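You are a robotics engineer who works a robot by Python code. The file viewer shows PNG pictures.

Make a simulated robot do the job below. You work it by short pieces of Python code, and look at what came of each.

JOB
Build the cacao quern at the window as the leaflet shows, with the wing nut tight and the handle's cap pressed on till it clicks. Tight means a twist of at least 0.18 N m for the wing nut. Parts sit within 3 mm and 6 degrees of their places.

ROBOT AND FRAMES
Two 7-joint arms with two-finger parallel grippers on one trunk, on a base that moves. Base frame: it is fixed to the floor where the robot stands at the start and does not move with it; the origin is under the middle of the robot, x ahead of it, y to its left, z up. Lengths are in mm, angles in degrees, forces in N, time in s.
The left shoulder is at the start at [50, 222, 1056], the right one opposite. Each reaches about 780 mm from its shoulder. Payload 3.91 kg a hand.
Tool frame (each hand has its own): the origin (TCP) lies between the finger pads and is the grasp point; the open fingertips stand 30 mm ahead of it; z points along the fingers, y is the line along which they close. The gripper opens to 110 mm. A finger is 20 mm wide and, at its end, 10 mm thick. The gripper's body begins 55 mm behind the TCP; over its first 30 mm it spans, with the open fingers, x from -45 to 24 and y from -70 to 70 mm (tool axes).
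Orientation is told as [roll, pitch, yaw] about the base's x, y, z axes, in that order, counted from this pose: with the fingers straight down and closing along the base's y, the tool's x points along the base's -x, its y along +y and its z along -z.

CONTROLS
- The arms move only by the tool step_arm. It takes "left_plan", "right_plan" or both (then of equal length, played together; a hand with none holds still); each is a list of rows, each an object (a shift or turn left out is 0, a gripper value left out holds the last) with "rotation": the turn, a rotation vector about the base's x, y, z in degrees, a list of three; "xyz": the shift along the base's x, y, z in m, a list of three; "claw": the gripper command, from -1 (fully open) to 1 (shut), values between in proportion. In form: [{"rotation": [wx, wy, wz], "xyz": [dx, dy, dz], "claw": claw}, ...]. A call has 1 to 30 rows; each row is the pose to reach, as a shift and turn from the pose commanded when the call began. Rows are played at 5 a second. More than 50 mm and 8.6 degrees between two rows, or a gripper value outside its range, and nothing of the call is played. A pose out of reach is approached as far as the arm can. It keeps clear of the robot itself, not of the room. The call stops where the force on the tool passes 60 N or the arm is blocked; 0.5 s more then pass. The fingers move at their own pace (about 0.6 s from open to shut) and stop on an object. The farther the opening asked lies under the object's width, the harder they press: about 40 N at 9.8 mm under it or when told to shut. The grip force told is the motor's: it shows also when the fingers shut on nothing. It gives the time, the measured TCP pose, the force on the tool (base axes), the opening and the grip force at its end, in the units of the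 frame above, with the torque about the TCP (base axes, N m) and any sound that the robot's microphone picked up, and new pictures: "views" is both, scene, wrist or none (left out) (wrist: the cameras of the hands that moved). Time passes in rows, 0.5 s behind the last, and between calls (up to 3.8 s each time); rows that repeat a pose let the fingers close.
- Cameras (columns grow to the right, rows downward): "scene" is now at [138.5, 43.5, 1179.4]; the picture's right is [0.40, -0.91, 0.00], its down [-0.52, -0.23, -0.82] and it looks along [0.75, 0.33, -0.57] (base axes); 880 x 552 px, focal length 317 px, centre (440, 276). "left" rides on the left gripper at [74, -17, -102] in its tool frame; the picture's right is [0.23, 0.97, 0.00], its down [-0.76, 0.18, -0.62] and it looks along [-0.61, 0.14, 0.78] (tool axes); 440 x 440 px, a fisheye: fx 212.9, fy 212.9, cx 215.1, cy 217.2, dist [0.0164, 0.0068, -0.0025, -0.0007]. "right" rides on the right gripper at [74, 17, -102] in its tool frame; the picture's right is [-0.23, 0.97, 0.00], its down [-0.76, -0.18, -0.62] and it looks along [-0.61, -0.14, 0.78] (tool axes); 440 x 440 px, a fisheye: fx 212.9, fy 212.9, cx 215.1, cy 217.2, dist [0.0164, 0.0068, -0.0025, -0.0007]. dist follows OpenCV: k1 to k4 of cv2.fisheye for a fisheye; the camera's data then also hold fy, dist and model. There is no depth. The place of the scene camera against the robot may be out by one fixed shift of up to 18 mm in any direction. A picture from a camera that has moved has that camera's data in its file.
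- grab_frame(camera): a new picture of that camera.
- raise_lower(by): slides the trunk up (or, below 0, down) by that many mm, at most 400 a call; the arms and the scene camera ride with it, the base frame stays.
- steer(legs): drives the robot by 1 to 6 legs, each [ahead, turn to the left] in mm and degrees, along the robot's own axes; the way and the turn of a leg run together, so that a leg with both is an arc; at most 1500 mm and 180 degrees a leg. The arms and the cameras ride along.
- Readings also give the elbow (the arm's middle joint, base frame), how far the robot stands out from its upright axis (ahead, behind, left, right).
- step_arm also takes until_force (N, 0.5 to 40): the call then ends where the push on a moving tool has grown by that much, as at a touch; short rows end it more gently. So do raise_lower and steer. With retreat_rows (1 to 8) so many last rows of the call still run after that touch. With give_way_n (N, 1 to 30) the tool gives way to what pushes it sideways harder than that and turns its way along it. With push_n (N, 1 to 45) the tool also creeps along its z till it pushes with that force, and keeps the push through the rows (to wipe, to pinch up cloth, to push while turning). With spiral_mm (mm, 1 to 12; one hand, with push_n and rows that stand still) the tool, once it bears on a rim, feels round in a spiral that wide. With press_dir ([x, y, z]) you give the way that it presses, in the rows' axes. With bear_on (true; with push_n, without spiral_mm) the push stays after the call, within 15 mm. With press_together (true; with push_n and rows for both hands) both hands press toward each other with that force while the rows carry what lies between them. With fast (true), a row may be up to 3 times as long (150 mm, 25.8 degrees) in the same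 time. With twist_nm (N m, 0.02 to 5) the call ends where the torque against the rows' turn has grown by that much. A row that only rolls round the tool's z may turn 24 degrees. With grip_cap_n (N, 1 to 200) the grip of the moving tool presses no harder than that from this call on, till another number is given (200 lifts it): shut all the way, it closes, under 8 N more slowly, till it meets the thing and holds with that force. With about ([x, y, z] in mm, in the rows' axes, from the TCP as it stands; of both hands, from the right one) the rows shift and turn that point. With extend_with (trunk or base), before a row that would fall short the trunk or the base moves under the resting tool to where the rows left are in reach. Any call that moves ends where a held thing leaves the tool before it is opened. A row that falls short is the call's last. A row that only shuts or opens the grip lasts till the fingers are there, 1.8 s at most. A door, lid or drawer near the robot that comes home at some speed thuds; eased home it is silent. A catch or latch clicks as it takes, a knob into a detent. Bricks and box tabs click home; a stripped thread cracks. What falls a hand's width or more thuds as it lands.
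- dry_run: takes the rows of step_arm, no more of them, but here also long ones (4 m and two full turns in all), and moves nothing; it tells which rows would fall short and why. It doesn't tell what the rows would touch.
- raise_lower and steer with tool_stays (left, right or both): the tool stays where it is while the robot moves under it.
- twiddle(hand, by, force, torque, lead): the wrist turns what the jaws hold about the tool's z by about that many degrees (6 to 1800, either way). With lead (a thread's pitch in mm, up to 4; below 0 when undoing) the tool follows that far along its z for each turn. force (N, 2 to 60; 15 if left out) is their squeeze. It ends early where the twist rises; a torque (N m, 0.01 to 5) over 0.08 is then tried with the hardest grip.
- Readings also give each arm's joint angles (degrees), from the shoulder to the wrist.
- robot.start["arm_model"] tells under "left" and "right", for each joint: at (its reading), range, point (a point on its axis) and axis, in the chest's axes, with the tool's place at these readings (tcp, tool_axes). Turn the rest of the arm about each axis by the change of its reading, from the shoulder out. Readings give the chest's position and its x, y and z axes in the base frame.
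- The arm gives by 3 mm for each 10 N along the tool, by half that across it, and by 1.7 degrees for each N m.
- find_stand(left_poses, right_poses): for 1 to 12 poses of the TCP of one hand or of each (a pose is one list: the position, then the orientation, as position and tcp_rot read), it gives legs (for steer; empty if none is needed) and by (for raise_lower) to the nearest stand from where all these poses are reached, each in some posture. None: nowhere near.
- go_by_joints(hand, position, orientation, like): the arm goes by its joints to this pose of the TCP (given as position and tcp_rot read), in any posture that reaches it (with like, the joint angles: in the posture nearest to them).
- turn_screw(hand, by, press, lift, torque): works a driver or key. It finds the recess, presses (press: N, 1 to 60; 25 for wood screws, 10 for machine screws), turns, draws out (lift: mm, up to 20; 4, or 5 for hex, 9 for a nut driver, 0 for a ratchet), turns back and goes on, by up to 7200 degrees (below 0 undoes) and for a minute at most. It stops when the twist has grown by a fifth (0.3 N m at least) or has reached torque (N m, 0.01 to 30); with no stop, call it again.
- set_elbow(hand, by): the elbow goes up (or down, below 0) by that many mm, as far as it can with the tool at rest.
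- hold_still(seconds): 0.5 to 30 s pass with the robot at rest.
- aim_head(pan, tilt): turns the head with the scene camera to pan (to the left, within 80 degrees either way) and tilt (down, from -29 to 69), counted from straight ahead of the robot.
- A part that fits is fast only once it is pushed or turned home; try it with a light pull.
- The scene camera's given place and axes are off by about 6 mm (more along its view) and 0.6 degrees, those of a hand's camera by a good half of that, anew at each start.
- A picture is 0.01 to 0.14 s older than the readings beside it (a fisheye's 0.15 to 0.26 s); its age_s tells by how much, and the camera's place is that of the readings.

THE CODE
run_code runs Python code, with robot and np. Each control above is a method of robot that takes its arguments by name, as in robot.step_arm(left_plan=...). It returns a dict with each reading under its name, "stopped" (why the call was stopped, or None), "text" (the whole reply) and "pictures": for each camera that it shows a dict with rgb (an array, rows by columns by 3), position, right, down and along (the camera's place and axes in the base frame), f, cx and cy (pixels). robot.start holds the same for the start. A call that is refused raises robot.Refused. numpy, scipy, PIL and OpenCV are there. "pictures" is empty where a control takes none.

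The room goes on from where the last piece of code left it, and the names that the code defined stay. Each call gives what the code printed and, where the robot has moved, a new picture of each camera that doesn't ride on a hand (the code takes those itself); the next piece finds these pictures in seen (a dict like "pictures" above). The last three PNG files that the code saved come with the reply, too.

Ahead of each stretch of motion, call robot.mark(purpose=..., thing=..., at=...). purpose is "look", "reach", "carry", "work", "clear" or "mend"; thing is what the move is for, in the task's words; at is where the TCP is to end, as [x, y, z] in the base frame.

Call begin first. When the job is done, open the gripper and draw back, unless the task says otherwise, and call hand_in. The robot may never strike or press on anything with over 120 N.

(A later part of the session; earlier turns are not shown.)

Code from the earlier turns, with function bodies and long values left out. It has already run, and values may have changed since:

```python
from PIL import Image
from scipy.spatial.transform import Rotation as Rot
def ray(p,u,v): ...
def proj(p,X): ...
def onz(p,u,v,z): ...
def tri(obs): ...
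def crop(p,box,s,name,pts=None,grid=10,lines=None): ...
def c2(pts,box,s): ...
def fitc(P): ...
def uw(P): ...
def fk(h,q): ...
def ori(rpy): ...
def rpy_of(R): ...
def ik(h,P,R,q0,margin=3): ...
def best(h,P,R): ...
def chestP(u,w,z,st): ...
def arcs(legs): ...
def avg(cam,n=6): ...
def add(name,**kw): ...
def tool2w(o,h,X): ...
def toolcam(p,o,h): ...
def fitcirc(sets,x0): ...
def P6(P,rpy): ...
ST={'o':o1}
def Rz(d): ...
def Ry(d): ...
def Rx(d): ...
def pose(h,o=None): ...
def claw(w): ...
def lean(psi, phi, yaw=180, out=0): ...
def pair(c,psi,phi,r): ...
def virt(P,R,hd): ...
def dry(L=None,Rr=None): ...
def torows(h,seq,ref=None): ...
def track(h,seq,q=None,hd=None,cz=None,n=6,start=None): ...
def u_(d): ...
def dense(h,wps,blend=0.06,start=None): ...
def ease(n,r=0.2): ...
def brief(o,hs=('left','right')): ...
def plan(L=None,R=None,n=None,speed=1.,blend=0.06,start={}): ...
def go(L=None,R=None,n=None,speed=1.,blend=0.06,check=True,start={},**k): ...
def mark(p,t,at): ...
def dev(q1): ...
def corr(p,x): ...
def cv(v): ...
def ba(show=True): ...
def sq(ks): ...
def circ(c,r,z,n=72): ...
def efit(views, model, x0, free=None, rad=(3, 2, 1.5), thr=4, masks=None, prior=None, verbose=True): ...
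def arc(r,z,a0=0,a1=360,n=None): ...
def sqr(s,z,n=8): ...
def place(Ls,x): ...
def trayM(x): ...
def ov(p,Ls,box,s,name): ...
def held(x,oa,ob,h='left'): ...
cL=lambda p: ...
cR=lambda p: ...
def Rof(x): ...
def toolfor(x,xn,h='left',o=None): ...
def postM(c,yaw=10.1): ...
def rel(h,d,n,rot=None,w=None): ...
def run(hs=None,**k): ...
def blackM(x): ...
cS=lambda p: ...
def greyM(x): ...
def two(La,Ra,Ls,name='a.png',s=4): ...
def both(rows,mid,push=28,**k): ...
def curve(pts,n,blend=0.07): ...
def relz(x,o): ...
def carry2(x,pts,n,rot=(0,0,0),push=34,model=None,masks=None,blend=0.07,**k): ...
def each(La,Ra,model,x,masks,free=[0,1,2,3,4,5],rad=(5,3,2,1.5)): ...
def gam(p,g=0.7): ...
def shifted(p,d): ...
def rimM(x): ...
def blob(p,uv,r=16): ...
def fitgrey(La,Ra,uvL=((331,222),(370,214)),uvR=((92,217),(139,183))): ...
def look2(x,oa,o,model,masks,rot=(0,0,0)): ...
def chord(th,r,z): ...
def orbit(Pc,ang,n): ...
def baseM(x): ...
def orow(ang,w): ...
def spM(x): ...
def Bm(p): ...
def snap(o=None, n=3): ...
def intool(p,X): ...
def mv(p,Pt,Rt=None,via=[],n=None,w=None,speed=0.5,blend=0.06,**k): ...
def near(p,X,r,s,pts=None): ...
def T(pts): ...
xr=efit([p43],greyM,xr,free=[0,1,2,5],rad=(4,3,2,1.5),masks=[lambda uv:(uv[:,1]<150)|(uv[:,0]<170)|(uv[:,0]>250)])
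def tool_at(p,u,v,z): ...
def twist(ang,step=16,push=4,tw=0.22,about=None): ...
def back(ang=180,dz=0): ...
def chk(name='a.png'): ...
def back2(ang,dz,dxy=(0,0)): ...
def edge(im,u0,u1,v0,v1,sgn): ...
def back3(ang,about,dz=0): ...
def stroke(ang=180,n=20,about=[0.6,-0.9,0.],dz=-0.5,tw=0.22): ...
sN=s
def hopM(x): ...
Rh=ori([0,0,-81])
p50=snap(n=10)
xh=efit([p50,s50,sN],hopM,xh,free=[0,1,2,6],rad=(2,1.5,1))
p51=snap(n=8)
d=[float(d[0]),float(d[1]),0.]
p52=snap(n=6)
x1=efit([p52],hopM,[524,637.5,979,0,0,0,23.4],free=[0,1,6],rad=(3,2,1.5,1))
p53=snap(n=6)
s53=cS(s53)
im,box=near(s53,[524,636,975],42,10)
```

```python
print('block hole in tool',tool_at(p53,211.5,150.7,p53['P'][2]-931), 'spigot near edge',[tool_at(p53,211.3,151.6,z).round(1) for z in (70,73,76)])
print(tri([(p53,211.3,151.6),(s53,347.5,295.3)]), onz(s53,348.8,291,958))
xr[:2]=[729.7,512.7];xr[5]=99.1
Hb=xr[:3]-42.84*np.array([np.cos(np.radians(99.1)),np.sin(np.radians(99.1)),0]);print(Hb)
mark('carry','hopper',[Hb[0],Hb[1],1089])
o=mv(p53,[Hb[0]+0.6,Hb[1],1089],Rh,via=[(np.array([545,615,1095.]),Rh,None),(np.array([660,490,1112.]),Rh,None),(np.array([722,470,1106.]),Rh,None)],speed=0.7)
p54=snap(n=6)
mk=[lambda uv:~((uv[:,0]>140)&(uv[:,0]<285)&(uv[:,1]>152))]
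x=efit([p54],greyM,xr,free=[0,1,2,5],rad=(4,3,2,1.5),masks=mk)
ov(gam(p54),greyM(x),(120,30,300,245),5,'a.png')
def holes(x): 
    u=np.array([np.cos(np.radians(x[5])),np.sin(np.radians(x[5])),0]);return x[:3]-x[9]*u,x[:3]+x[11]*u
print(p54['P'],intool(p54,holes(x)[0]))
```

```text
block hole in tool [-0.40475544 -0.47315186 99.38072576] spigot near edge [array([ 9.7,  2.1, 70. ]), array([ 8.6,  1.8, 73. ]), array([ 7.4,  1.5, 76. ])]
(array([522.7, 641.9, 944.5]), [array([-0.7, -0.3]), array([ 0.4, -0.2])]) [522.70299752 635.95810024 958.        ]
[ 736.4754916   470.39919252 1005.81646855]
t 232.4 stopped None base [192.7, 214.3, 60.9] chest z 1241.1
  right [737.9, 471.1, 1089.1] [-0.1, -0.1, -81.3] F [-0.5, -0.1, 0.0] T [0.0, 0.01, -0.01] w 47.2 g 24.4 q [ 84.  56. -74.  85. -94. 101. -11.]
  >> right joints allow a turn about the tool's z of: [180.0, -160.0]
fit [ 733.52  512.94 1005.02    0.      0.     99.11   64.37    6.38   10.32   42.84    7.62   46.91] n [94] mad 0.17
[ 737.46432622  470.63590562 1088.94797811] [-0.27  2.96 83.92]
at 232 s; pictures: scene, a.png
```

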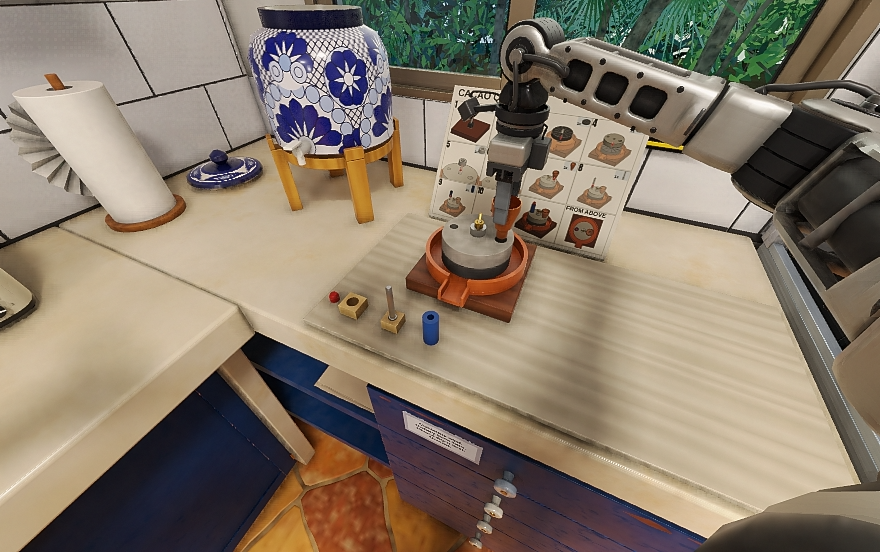

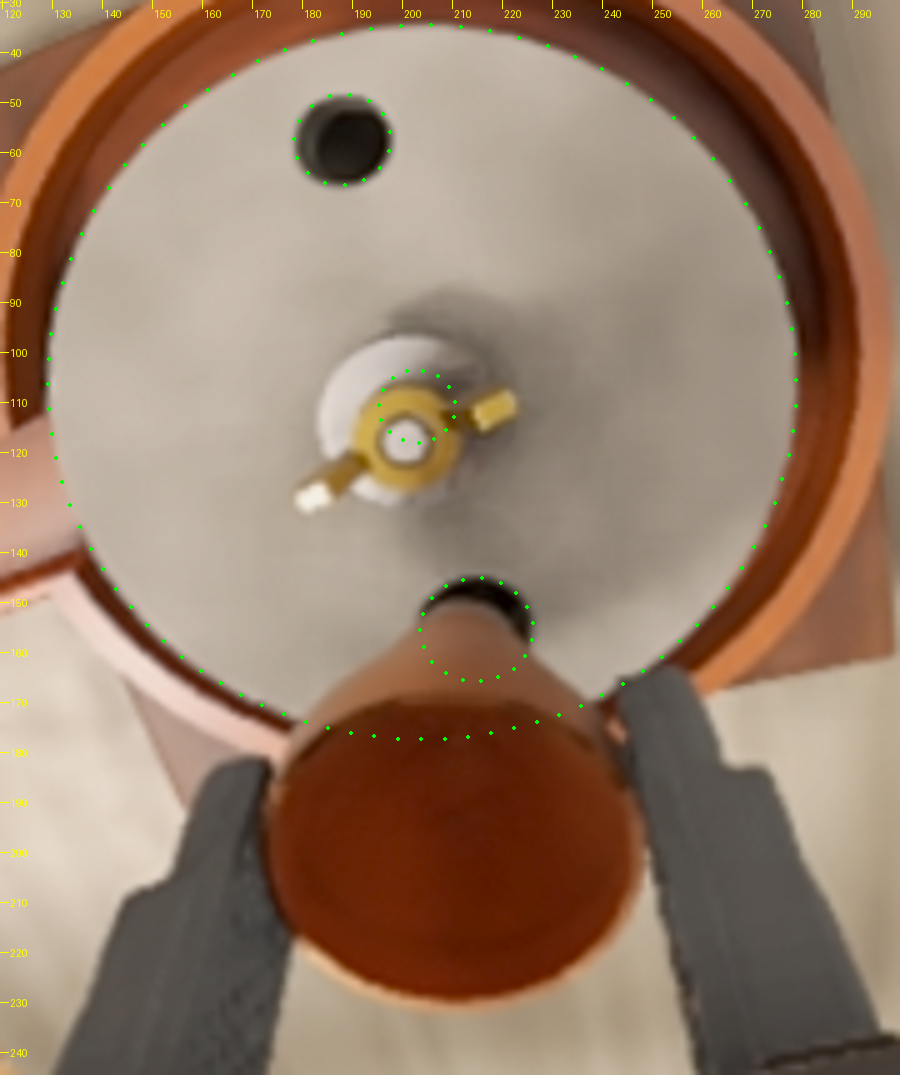

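```python
ha=np.array([0.1,-0.45])
def corr(p,hole,axis,dz):
    t=p['R'].T@(hole-p['P']);d=p['R']@np.array([t[0]-axis[0],t[1]-axis[1],0]);d[2]=dz;return d
d=corr(p54,holes(x)[0],ha,-7);print(d)
rows=[{'xyz':[float(a) for a in d*np.array([f,f,g])/1000]} for f,g in((.6,.4),(1,.85),(1,1),(1,1))]
o=run(right_plan=rows)
p55=snap(n=6)
x=efit([p55],greyM,x,free=[0,1,2,5],rad=(4,3,2,1.5),masks=mk)
ov(gam(p55),greyM(x),(185,130,240,180),16,'a.png')
print(p55['P'],intool(p55,holes(x)[0]))
s55=avg('scene',8);s55['hd']=60.9;s55=cS(s55);im,box=near(s55,[736,470,1015],25,16);im.save('b.png')
```

```text
[ 3.4267268   0.14976542 -7.        ]
t 233.4 stopped None base [192.7, 214.3, 60.9] chest z 1241.1
  right [741.4, 470.9, 1082.5] [0.0, 0.0, -81.3] F [-0.2, 0.9, 0.0] T [0.03, -0.02, 0.03] w 47.2 g 24.6 q [ 83.  56. -74.  84. -95. 100. -12.]
  >> right joints allow a turn about the tool's z of: [180.0, -160.0]
Traceback (most recent call last):
  File "code107", line 7, in <module>
    p55=snap(n=6)
  File "code71", line 11, in snap
    return cR(q)
  File "code28", line 12, in <lambda>
    cL=lambda p:corr(p,CAL['left']);cR=lambda p:corr(p,CAL['right'])
                                                ~~~~^^^^^^^^^^^^^^^^
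TypeError: corr() missing 2 required positional arguments: 'axis' and 'dz'
at 233 s; pictures: scene
```

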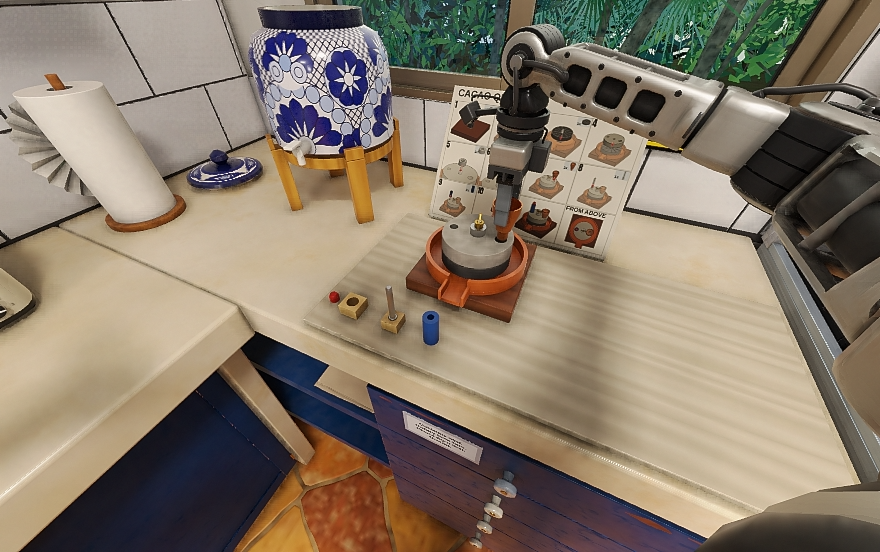

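```python
aim=corr
def corr(p,x):
    B=np.array([p['right'],p['down'],p['along']]).T
    U,_,Wt=np.linalg.svd(B);B=U@Wt
    B2=B@Rot.from_rotvec(np.radians(x[3:6])).as_matrix();q=dict(p)
    q['position']=np.array(p['position'])+B@x[:3]+(Rz(p['hd'])@x[6:9] if len(x)>6 else 0);q['right'],q['down'],q['along']=B2.T;return q
p55=snap(n=8)
x=efit([p55],greyM,x,free=[0,1,2,5],rad=(4,3,2,1.5),masks=mk)
ov(gam(p55),greyM(x),(185,130,240,180),16,'a.png')
print(p55['P'],intool(p55,holes(x)[0]))
s55=avg('scene',8);s55['hd']=60.9;s55=cS(s55);im,box=near(s55,[736,470,1015],25,16);im.save('b.png')
xs_=efit([s55],greyM,xr,free=[0,1,5],rad=(2,1.5,1))
```

```text
fit [ 729.91  513.27 1006.94    0.      0.     99.17   64.37    6.38   10.32   42.84    7.62   46.91] n [91] mad 0.06
[ 741.3154013   471.02531221 1083.02306353] [ 0.67 -4.57 76.08]
fit [ 729.57  512.66 1005.82    0.      0.     98.77   64.37    6.38   10.32   42.84    7.62   46.91] n [109] mad 0.25
at 233 s; pictures: a.png, b.png
```

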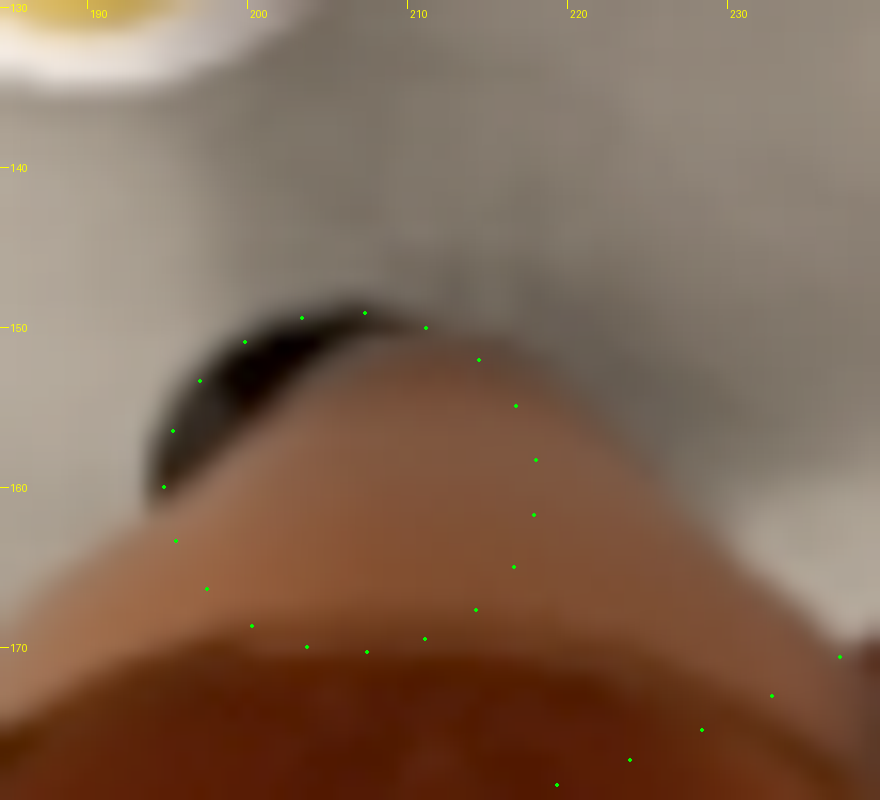

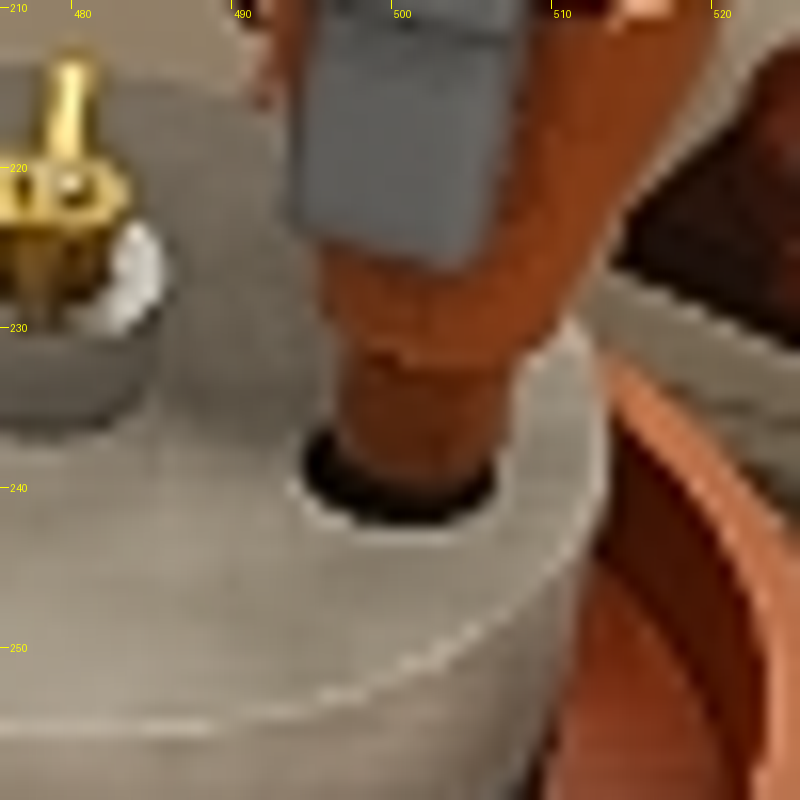

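```python
d=aim(p55,holes(x)[0],ha,0);print(d)
rows=[{'xyz':[float(a) for a in d*f/1000]} for f in(.6,1,1,1)]
o=run(right_plan=rows)
p56=snap(n=8)
x=efit([p56],greyM,x,free=[0,1,2,5],rad=(4,3,2,1.5),masks=mk)
ov(gam(p56),greyM(x),(185,130,240,180),16,'a.png')
print(p56['P'],intool(p56,holes(x)[0]))
s56=avg('scene',8);s56['hd']=60.9;s56=cS(s56);im,box=near(s56,[736,470,1015],25,16);im.save('b.png')
```

```text
[-4.16220992 -0.06052013  0.        ]
t 234.3 stopped None base [192.7, 214.3, 60.9] chest z 1241.1
  right [738.0, 470.4, 1082.6] [-0.1, -0.1, -81.3] F [0.2, 0.7, -0.6] T [0.01, 0.03, 0.0] w 47.2 g 24.6 q [ 83.  56. -74.  85. -95. 100. -11.]
  >> right joints allow a turn about the tool's z of: [180.0, -160.0]
fit [ 729.73  513.01 1007.01    0.      0.     99.13   64.37    6.38   10.32   42.84    7.62   46.91] n [86] mad 0.08
[ 736.99705064  471.04464126 1082.92445089] [-0.09 -0.39 75.92]
at 234 s; pictures: scene, a.png, b.png
```

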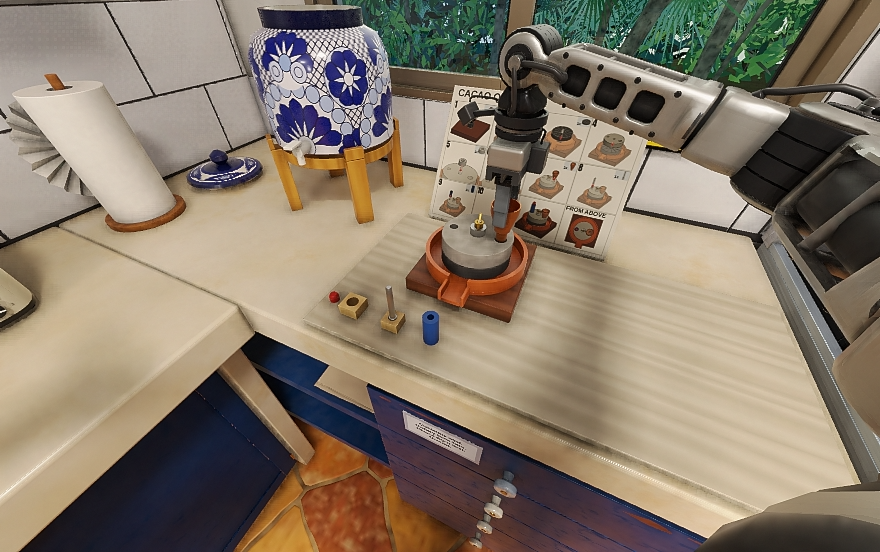

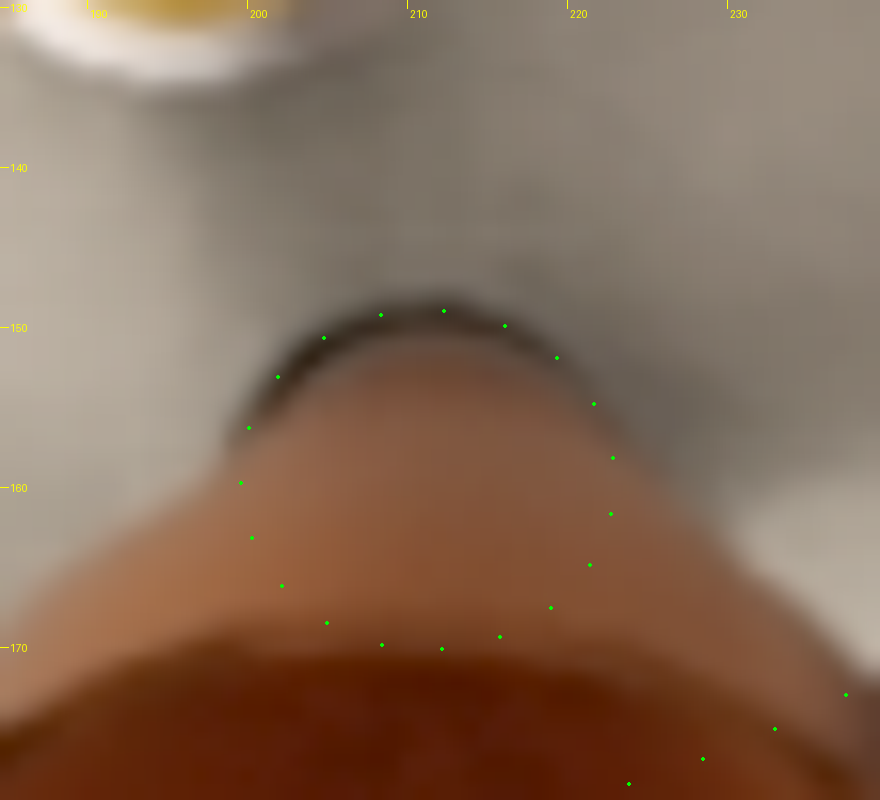

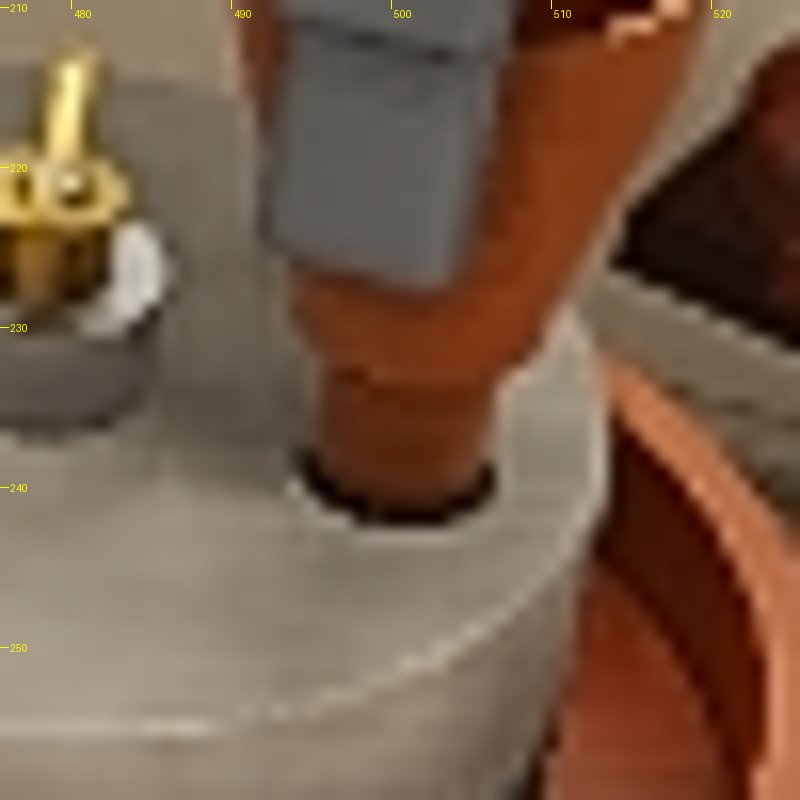

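```python
mark('carry','hopper',[737,471,1064])
rows=[{'xyz':[0,0,-z/1000]} for z in (2,4,7,10,13,15,17,18.5,20,21.5,23,24.5)]
o=run(right_plan=rows,until_force=7)
p57=snap(n=6)
x=efit([p57],greyM,x,free=[0,1,2,5],rad=(4,3,2,1.5),masks=[lambda uv:~((uv[:,0]>135)&(uv[:,0]<290)&(uv[:,1]>150))])
ov(gam(p57),greyM(x),(160,120,265,240),8,'a.png')
print(p57['P'],intool(p57,holes(x)[0]))
s57=avg('scene',8);s57['hd']=60.9;s57=cS(s57);im,box=near(s57,[736,470,1015],30,14);im.save('b.png')
```

```text
t 237.3 stopped stopped in row 12 (right hand): the force on the tool changed by as much as was asked; the commanded pose now lies on the row's line, as far along as the tool got base [192.7, 214.3, 60.9] chest z 1241.0
  right [736.1, 471.1, 1062.1] [0.0, -0.1, -81.4] F [0.0, -0.7, 0.6] T [0.0, 0.03, 0.0] w 47.2 g 24.2 q [ 81.  56. -74.  85. -96.  98. -11.]
  >> right joints allow a turn about the tool's z of: [180.0, -160.0]
  >> stopped in row 12 (right hand): the force on the tool changed by as much as was asked; the commanded pose now lies on the row's line, as far along as the tool got
fit [ 729.92  513.62 1005.99    0.      0.     99.18   64.37    6.38   10.32   42.84    7.62   46.91] n [79] mad 0.02
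[ 736.57577479  471.58646512 1062.25154579] [-0.2   0.11 56.27]
at 237 s; pictures: scene, a.png, b.png
```

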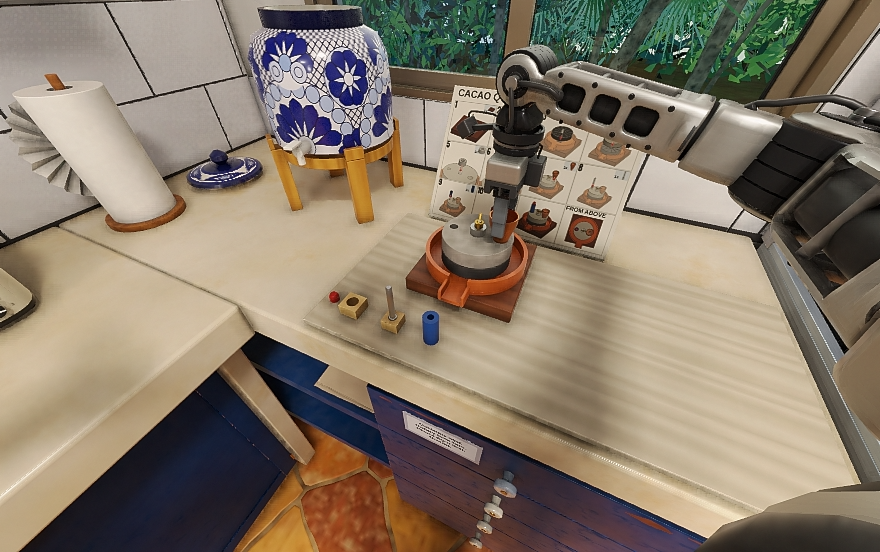

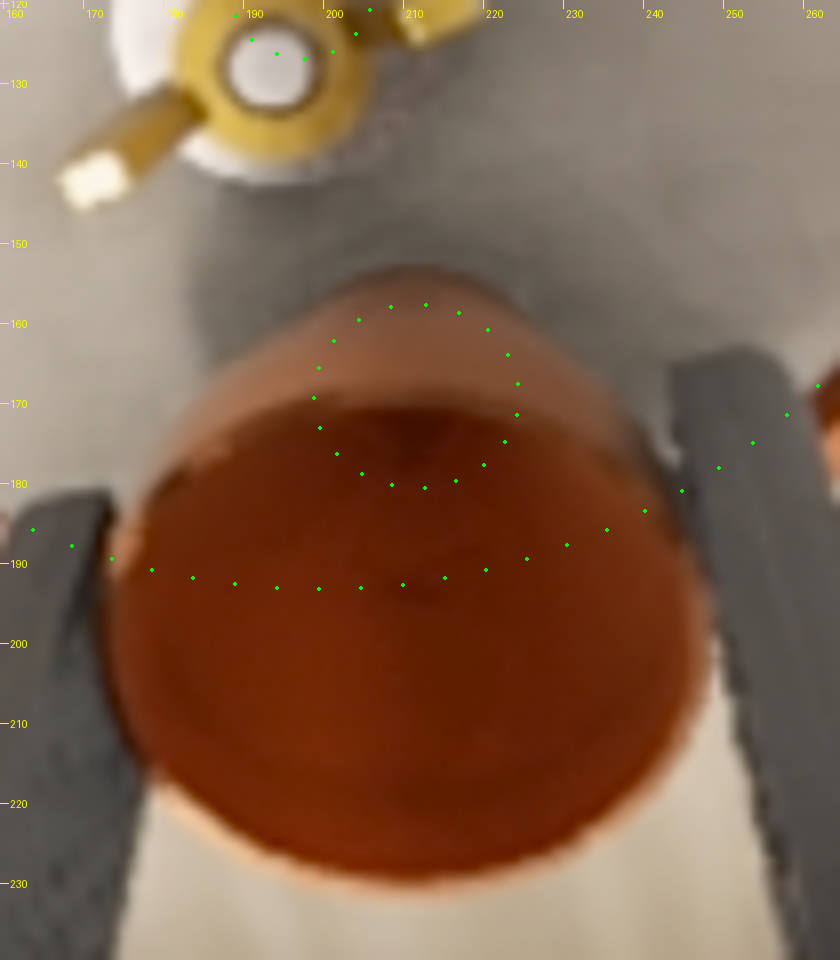

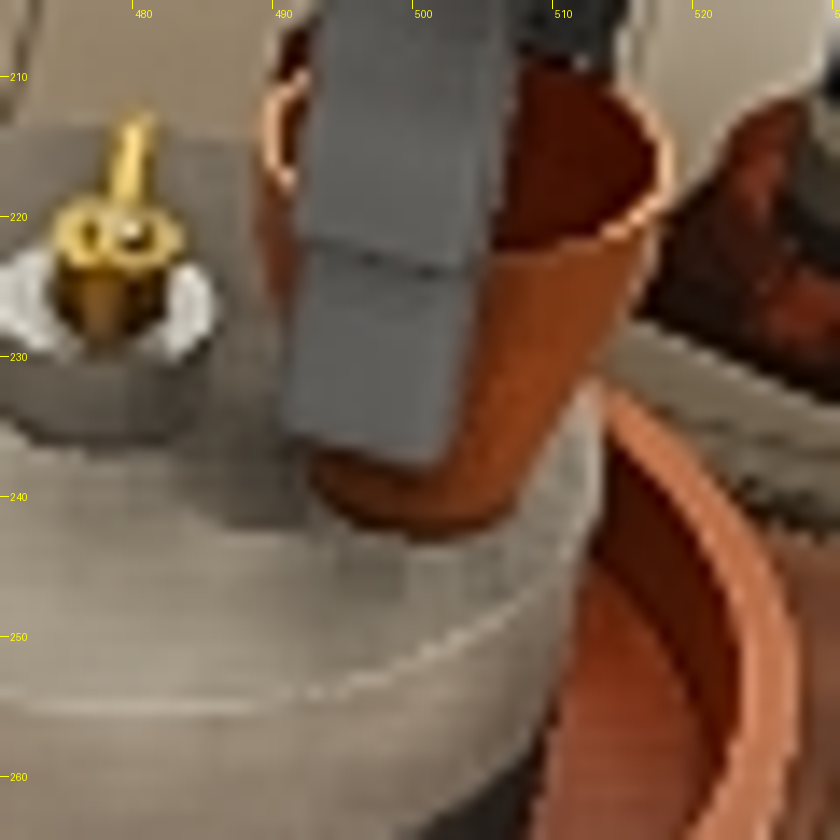

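```python
mark('clear','hopper',[736.5,471.3,1094])
o=run(right_plan=[{'claw':claw(64)},{'xyz':[0,0,0.014]},{'xyz':[0,0,0.032]}]);ST['w_right']=64
def go2(R,n=None,speed=0.8,still=1,start={},blend=0.06,**k):
    kw,D=plan(None,R,n,speed,blend,start);rows=kw['right_plan'];rows=rows+[dict(rows[-1]) for i in range(still)]
    t=robot.dry_run(right_plan=rows)['text']
    if t!='every row is in reach': print('NOT MOVED:',t);return None
    o=robot.step_arm(right_plan=rows,**k);ST['o']=o;ST['w_right']=D['right'][2][-1];brief(o,['right']);return o
mark('reach','handle pin',[537.6,556.5,1044])
o=go2([(np.array([700,484,1100.]),Rh,64),(np.array([570,545,1075.]),Rh,40),(np.array([537.6,556.5,1044.]),Rh,34)])
p58=snap(n=8)
crop(gam(p58),(165,115,260,215),9,'a.png')
s58=avg('scene',8);s58['hd']=60.9;s58=cS(s58);im,box=near(s58,[537,556,965],35,12);im.save('b.png')
```

```text
t 238.6 stopped None base [192.7, 214.3, 60.9] chest z 1241.1
  right [736.0, 471.4, 1095.3] [0.0, -0.1, -81.4] F [1.0, 0.1, -0.3] T [0.0, 0.01, 0.01] w 64.0 g 0.0 q [ 84.  56. -73.  84. -94. 102. -10.]
  >> right joints allow a turn about the tool's z of: [180.0, -160.0]
t 241.0 stopped None base [192.7, 214.3, 60.9] chest z 1241.1
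  right [538.5, 555.4, 1045.0] [-0.1, 0.1, -81.0] F [-0.6, 0.3, -1.1] T [0.0, -0.01, -0.02] w 34.3 g 0.0 q [ 79.  33. -76.  94. -98.  98.  21.]
  >> right joints allow a turn about the tool's z of: [150.0, -190.0]
at 241 s; pictures: scene, a.png, b.png
```

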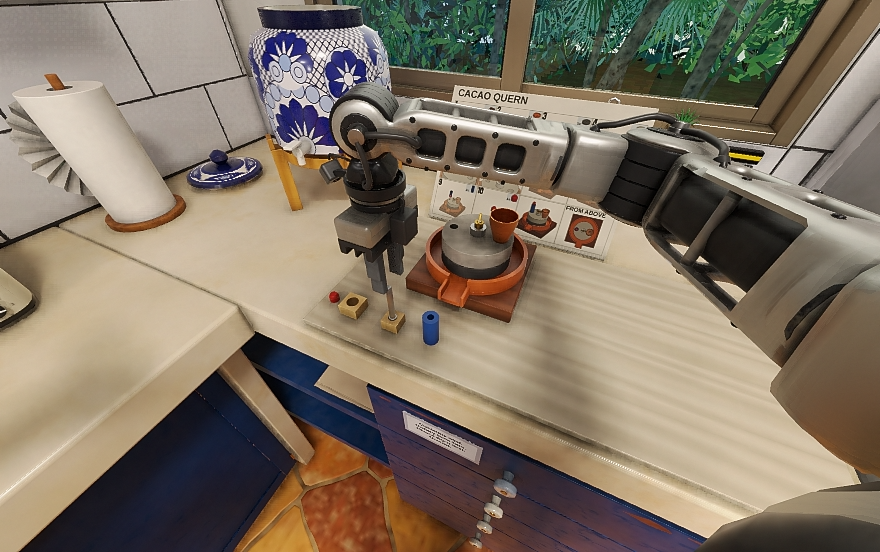

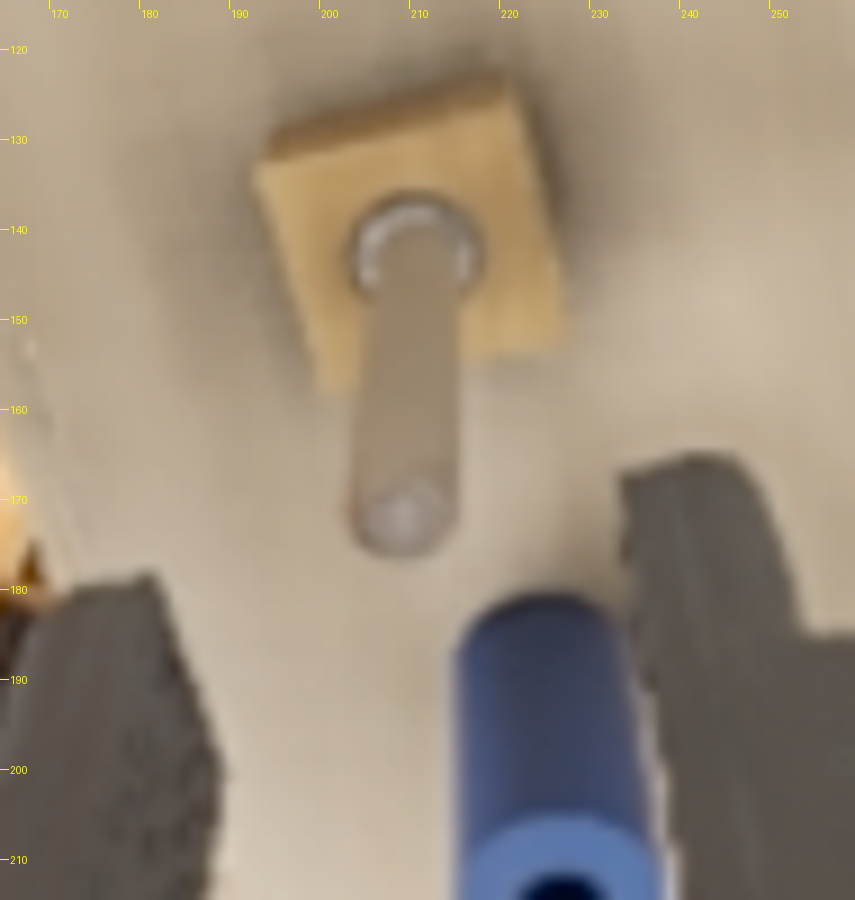

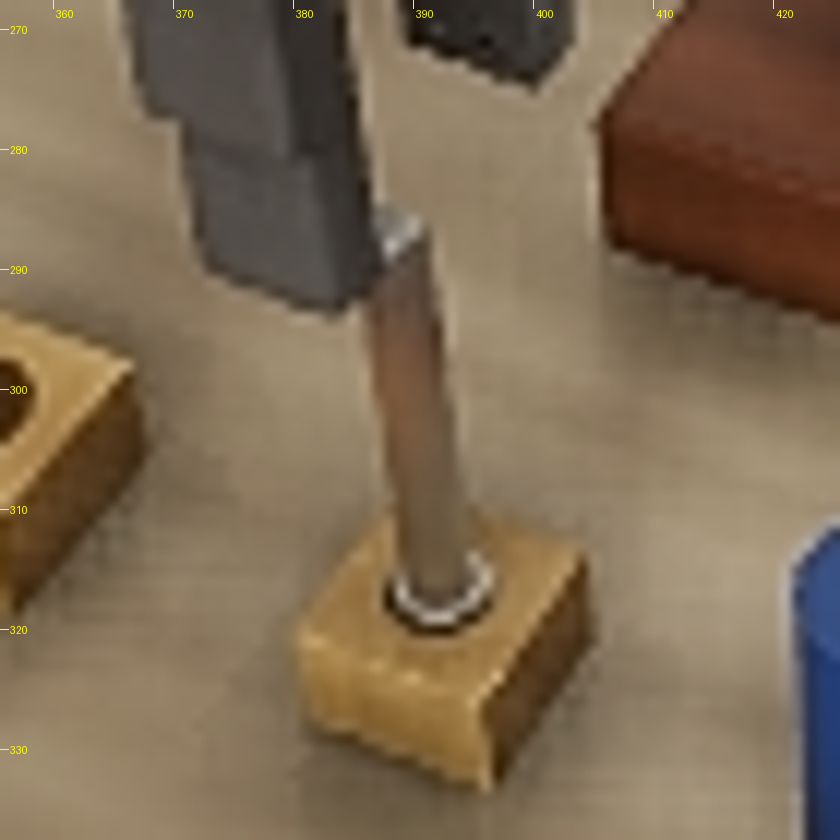

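```python
T1=tri([(p58,209.3,171.3),(sN,388.0,286.8)]);T2=tri([(p58,210.7,142.8),(sN,392.2,316.4)]);print(T1,T2)
print(intool(p58,T1[0]),intool(p58,T2[0]),p58['P'])
print(tool_at(p58,209.3,171.3,45),tool_at(p58,210.7,142.8,113), np.linalg.norm(tool_at(p58,203.1,171.3,46)-tool_at(p58,215.6,171.3,46)),np.linalg.norm(tool_at(p58,203.2,142.8,113)-tool_at(p58,218.2,142.8,113)))
xb=efit([p58,sN,s58],spM,[549.5,487.5,966,0,0,0,13,5.5],free=[0,1,2,6,7],rad=(3,2,1.5,1))
im,box=near(gam(p58),xb[:3],24,16,pts=proj(p58,np.vstack(spM(xb))));im.save('a.png')
```

```text
(array([537.8, 558. , 999.6]), [array([1.2, 0.7]), array([-0.6,  0.3])]) (array([537.4, 557.7, 931.2]), [array([0.6, 0.3]), array([-0.4,  0.2])])
[ 2.84  0.07 45.61] [  2.51  -0.13 114.02] [ 538.35091042  555.14668707 1045.21049577]
[ 3.94027471 -0.58986076 45.        ] [  3.35395381  -0.55227804 113.        ] 9.420898102171112 15.422649581224464
fit [549.91 488.74 965.91   0.     0.     0.    12.96   5.31] n [29, 37, 38] mad 0.17
at 241 s; pictures: a.png
```

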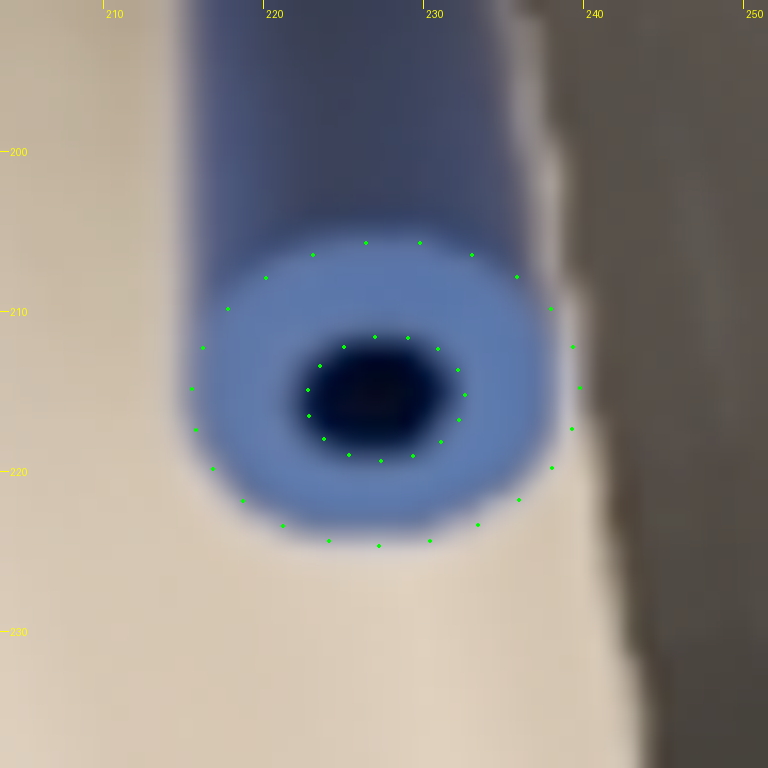

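```python
d=p58['R']@np.array([3.5,0,0]);Pt=p58['P']+d;Pt[2]=992
mark('reach','handle pin',Pt)
o=go2([(Pt,Rh,24)],n=6,start={'right':(p58['P'],p58['R'])})
p59=snap(n=8)
crop(gam(p59),(170,140,260,240),9,'a.png')
print(p59['P'])
```

```text
t 242.7 stopped None base [192.7, 214.3, 60.9] chest z 1241.1
  right [538.2, 561.0, 989.5] [-0.2, 0.0, -81.0] F [0.0, 0.7, 0.9] T [-0.02, 0.02, 0.01] w 24.0 g 0.1 q [  74.   32.  -80.   92. -103.   92.   20.]
  >> right joints allow a turn about the tool's z of: [160.0, -190.0]
[538.25080111 561.08940304 989.11330713]
at 243 s; pictures: scene, a.png
```

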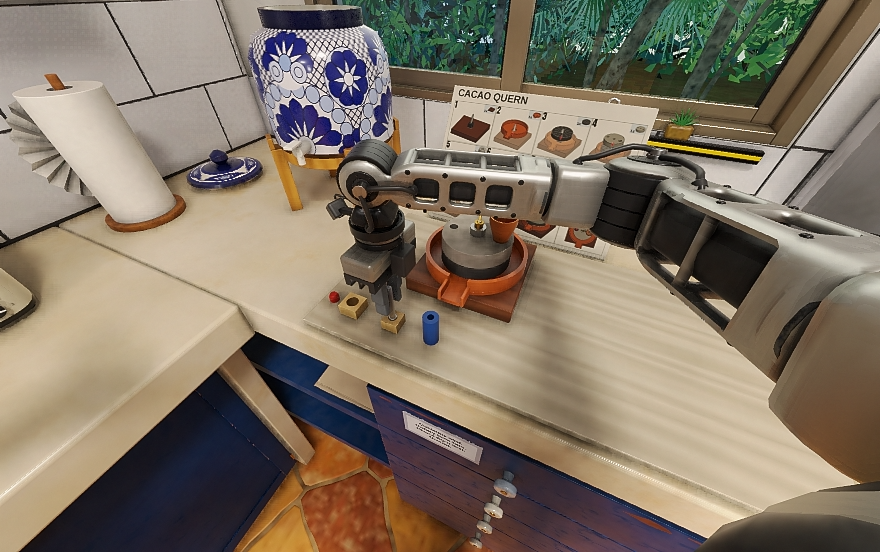

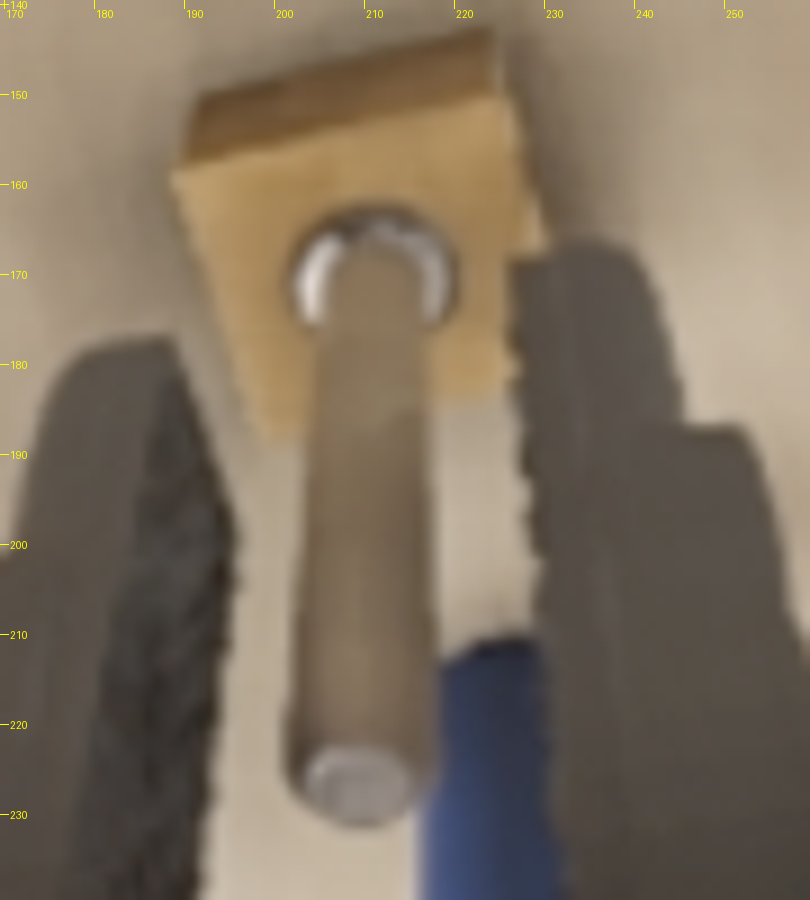

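```python
zt=p59['P'][2]-999.6
a=tool_at(p59,209.4,226.8,zt);b=tool_at(p59,211,170.8,p59['P'][2]-931.2);print(a,b)
t=(a+b)/2;d=p59['R']@np.array([t[0],t[1]+0.5,0])/1000;d=[float(d[0]),float(d[1]),0.];print(d)
o=run(right_plan=[{'xyz':d,'claw':claw(18)},{'xyz':d,'claw':1.0},{'xyz':d,'claw':1.0}]);ST['w_right']=0
p60=snap(n=8)
crop(gam(p60),(170,140,260,240),9,'a.png')
```

```text
[ -2.40307494  -1.13742247 -10.48669287] [-2.10833071 -0.89794716 57.91330713]
[-0.00015516102956312735, -0.0023091376181518103, 0.0]
t 243.6 stopped None base [192.7, 214.3, 60.9] chest z 1241.1
  right [538.3, 557.8, 989.3] [-0.2, 0.0, -81.0] F [-0.3, 0.9, -0.7] T [0.03, 0.0, 0.01] w 9.0 g 40.0 q [  74.   32.  -79.   92. -103.   92.   20.]
  >> right joints allow a turn about the tool's z of: [160.0, -190.0]
at 244 s; pictures: scene, a.png
```

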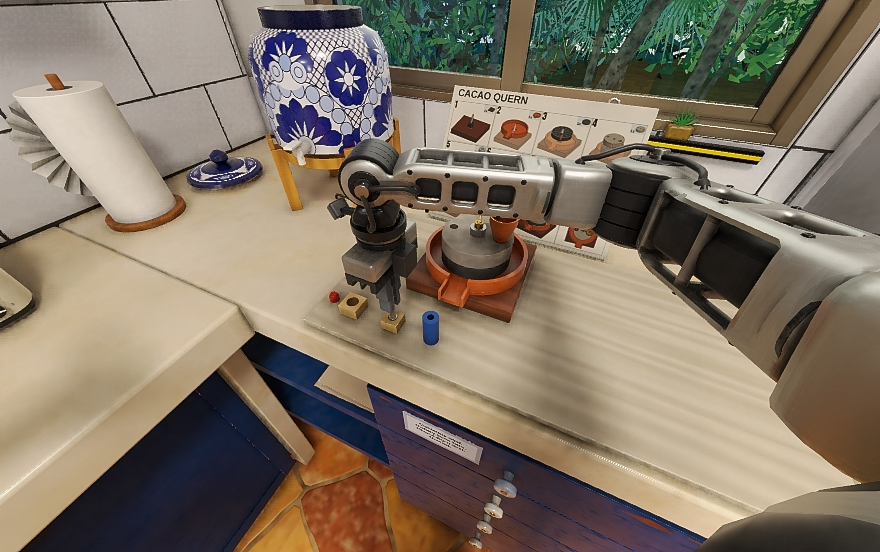

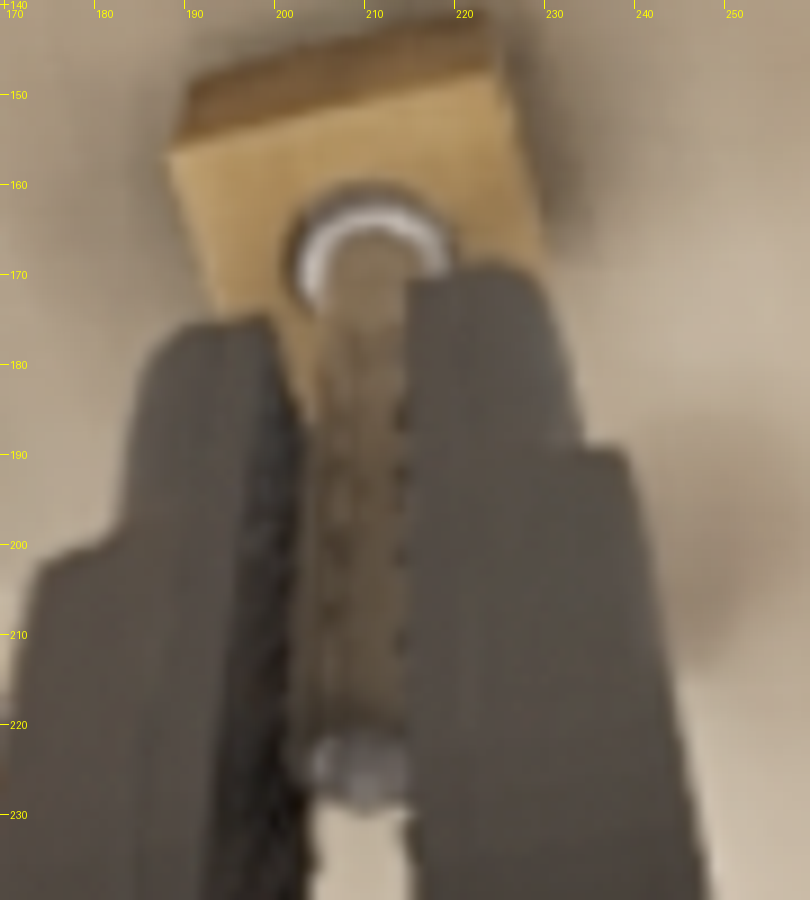

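```python
mark('carry','handle pin',[538.3,557.8,1031])
o=run(right_plan=[{'xyz':[0,0,z/1000]} for z in (3,9,18,30,42)])
p61=snap(n=6);s61=avg('scene',8);s61['hd']=60.9;s61=cS(s61)
im,box=near(s61,[538,557,965],32,13);im.save('b.png')
crop(gam(p61),(185,130,240,185),16,'a.png')
```

```text
t 245.0 stopped None base [192.7, 214.3, 60.9] chest z 1241.1
  right [537.9, 557.0, 1032.6] [0.1, -0.1, -80.8] F [0.5, -0.6, -0.6] T [0.01, -0.01, -0.06] w 9.0 g 40.7 q [  78.   33.  -77.   93. -100.   97.   21.]
  >> right joints allow a turn about the tool's z of: [150.0, -190.0]
at 245 s; pictures: scene, b.png, a.png
```

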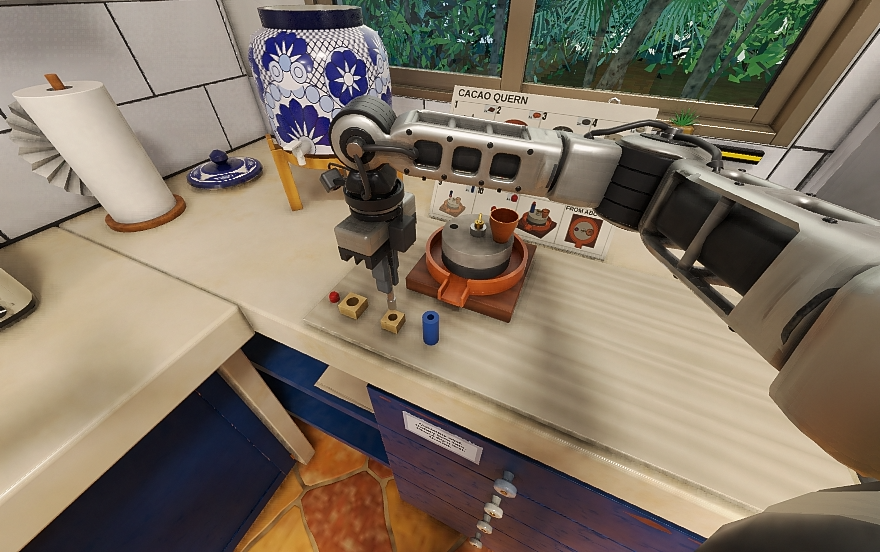

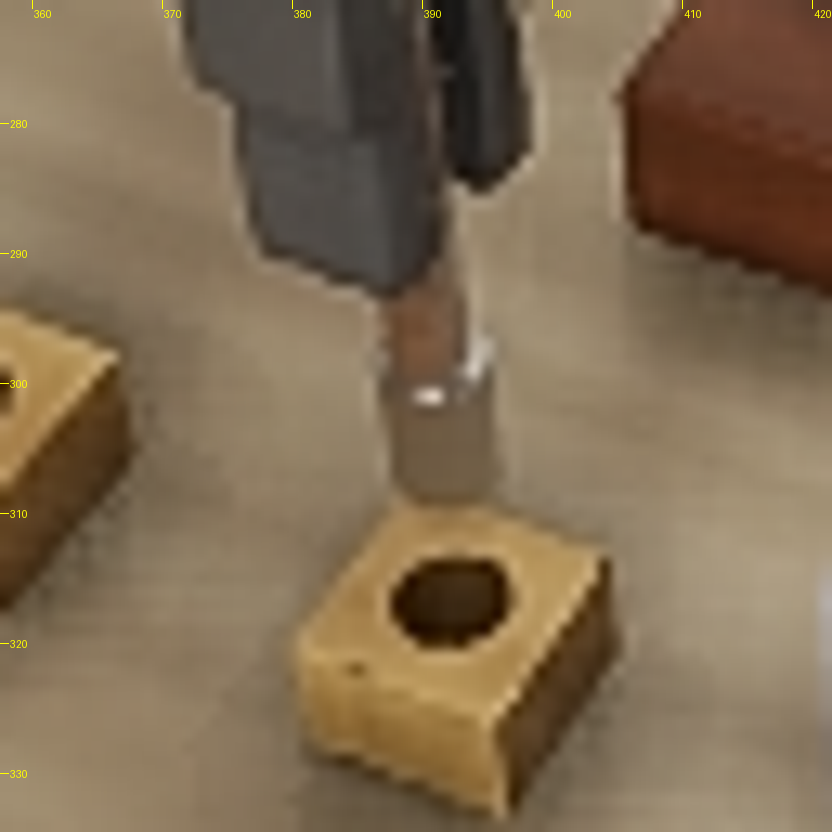

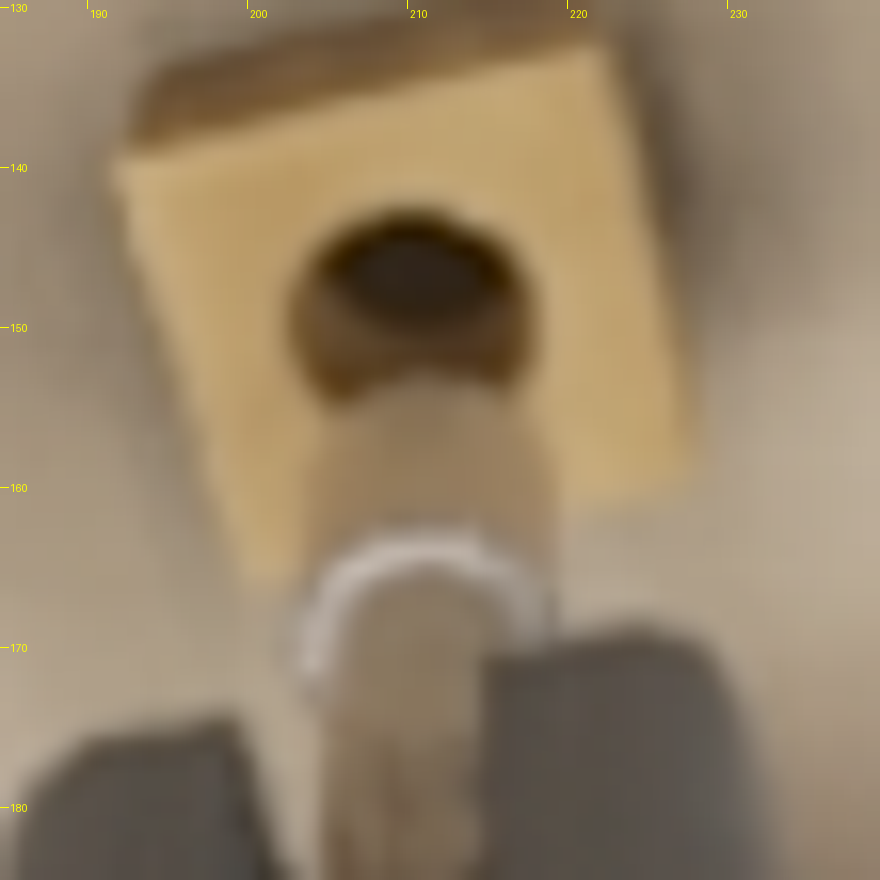

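```python
print(tool_at(p61,211.2,152.8,76.5),tool_at(p61,210.8,170.2,57.5),tool_at(p61,203.6,160,76.5),tool_at(p61,219,160,76.5),tool_at(p61,210.4,149.6,p61['P'][2]-931), tool_at(p60,210,224.5,-10.3))
xr[:3]=[729.8,513.2,1006];xr[5]=99.1
Hs=holes(xr)[1];print(Hs)
mark('carry','handle pin',[Hs[0],Hs[1],1087])
o=go2([(np.array([560,557,1080.]),Rh,None),(np.array([690,559,1100.]),Rh,None),(np.array([Hs[0]+0.4,Hs[1]+0.5,1087.5]),Rh,None)],speed=0.7,still=2,start={'right':(p61['P'],p61['R'])})
p62=snap(n=8)
Image.fromarray(gam(p62)['rgb']).crop((110,110,320,290)).resize((1050,900),Image.BICUBIC).save('b.png')
crop(gam(p62),(185,130,240,185),16,'a.png',pts=proj(p62,np.vstack(greyM(xr))))
```

```text
[ 6.16798576  1.06517332 76.5       ] [-1.34300424 -0.87436142 57.5       ] [ 1.0317289  -7.10299728 76.5       ] [-2.12750689  6.16922112 76.5       ] [  0.10510766  -1.49282399 101.79192139] [ -1.00668592  -0.45112715 -10.3       ]
[ 722.38085103  559.51929472 1006.        ]
t 247.3 stopped None base [192.7, 214.3, 60.9] chest z 1241.1
  right [722.1, 561.3, 1089.2] [0.1, -0.1, -80.8] F [-0.3, -0.8, -0.5] T [0.0, 0.03, -0.01] w 9.0 g 39.7 q [ 86.  38. -74.  64. -99. 100. -14.]
  >> right joints allow a turn about the tool's z of: [180.0, -150.0]
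at 247 s; pictures: scene, b.png, a.png
```

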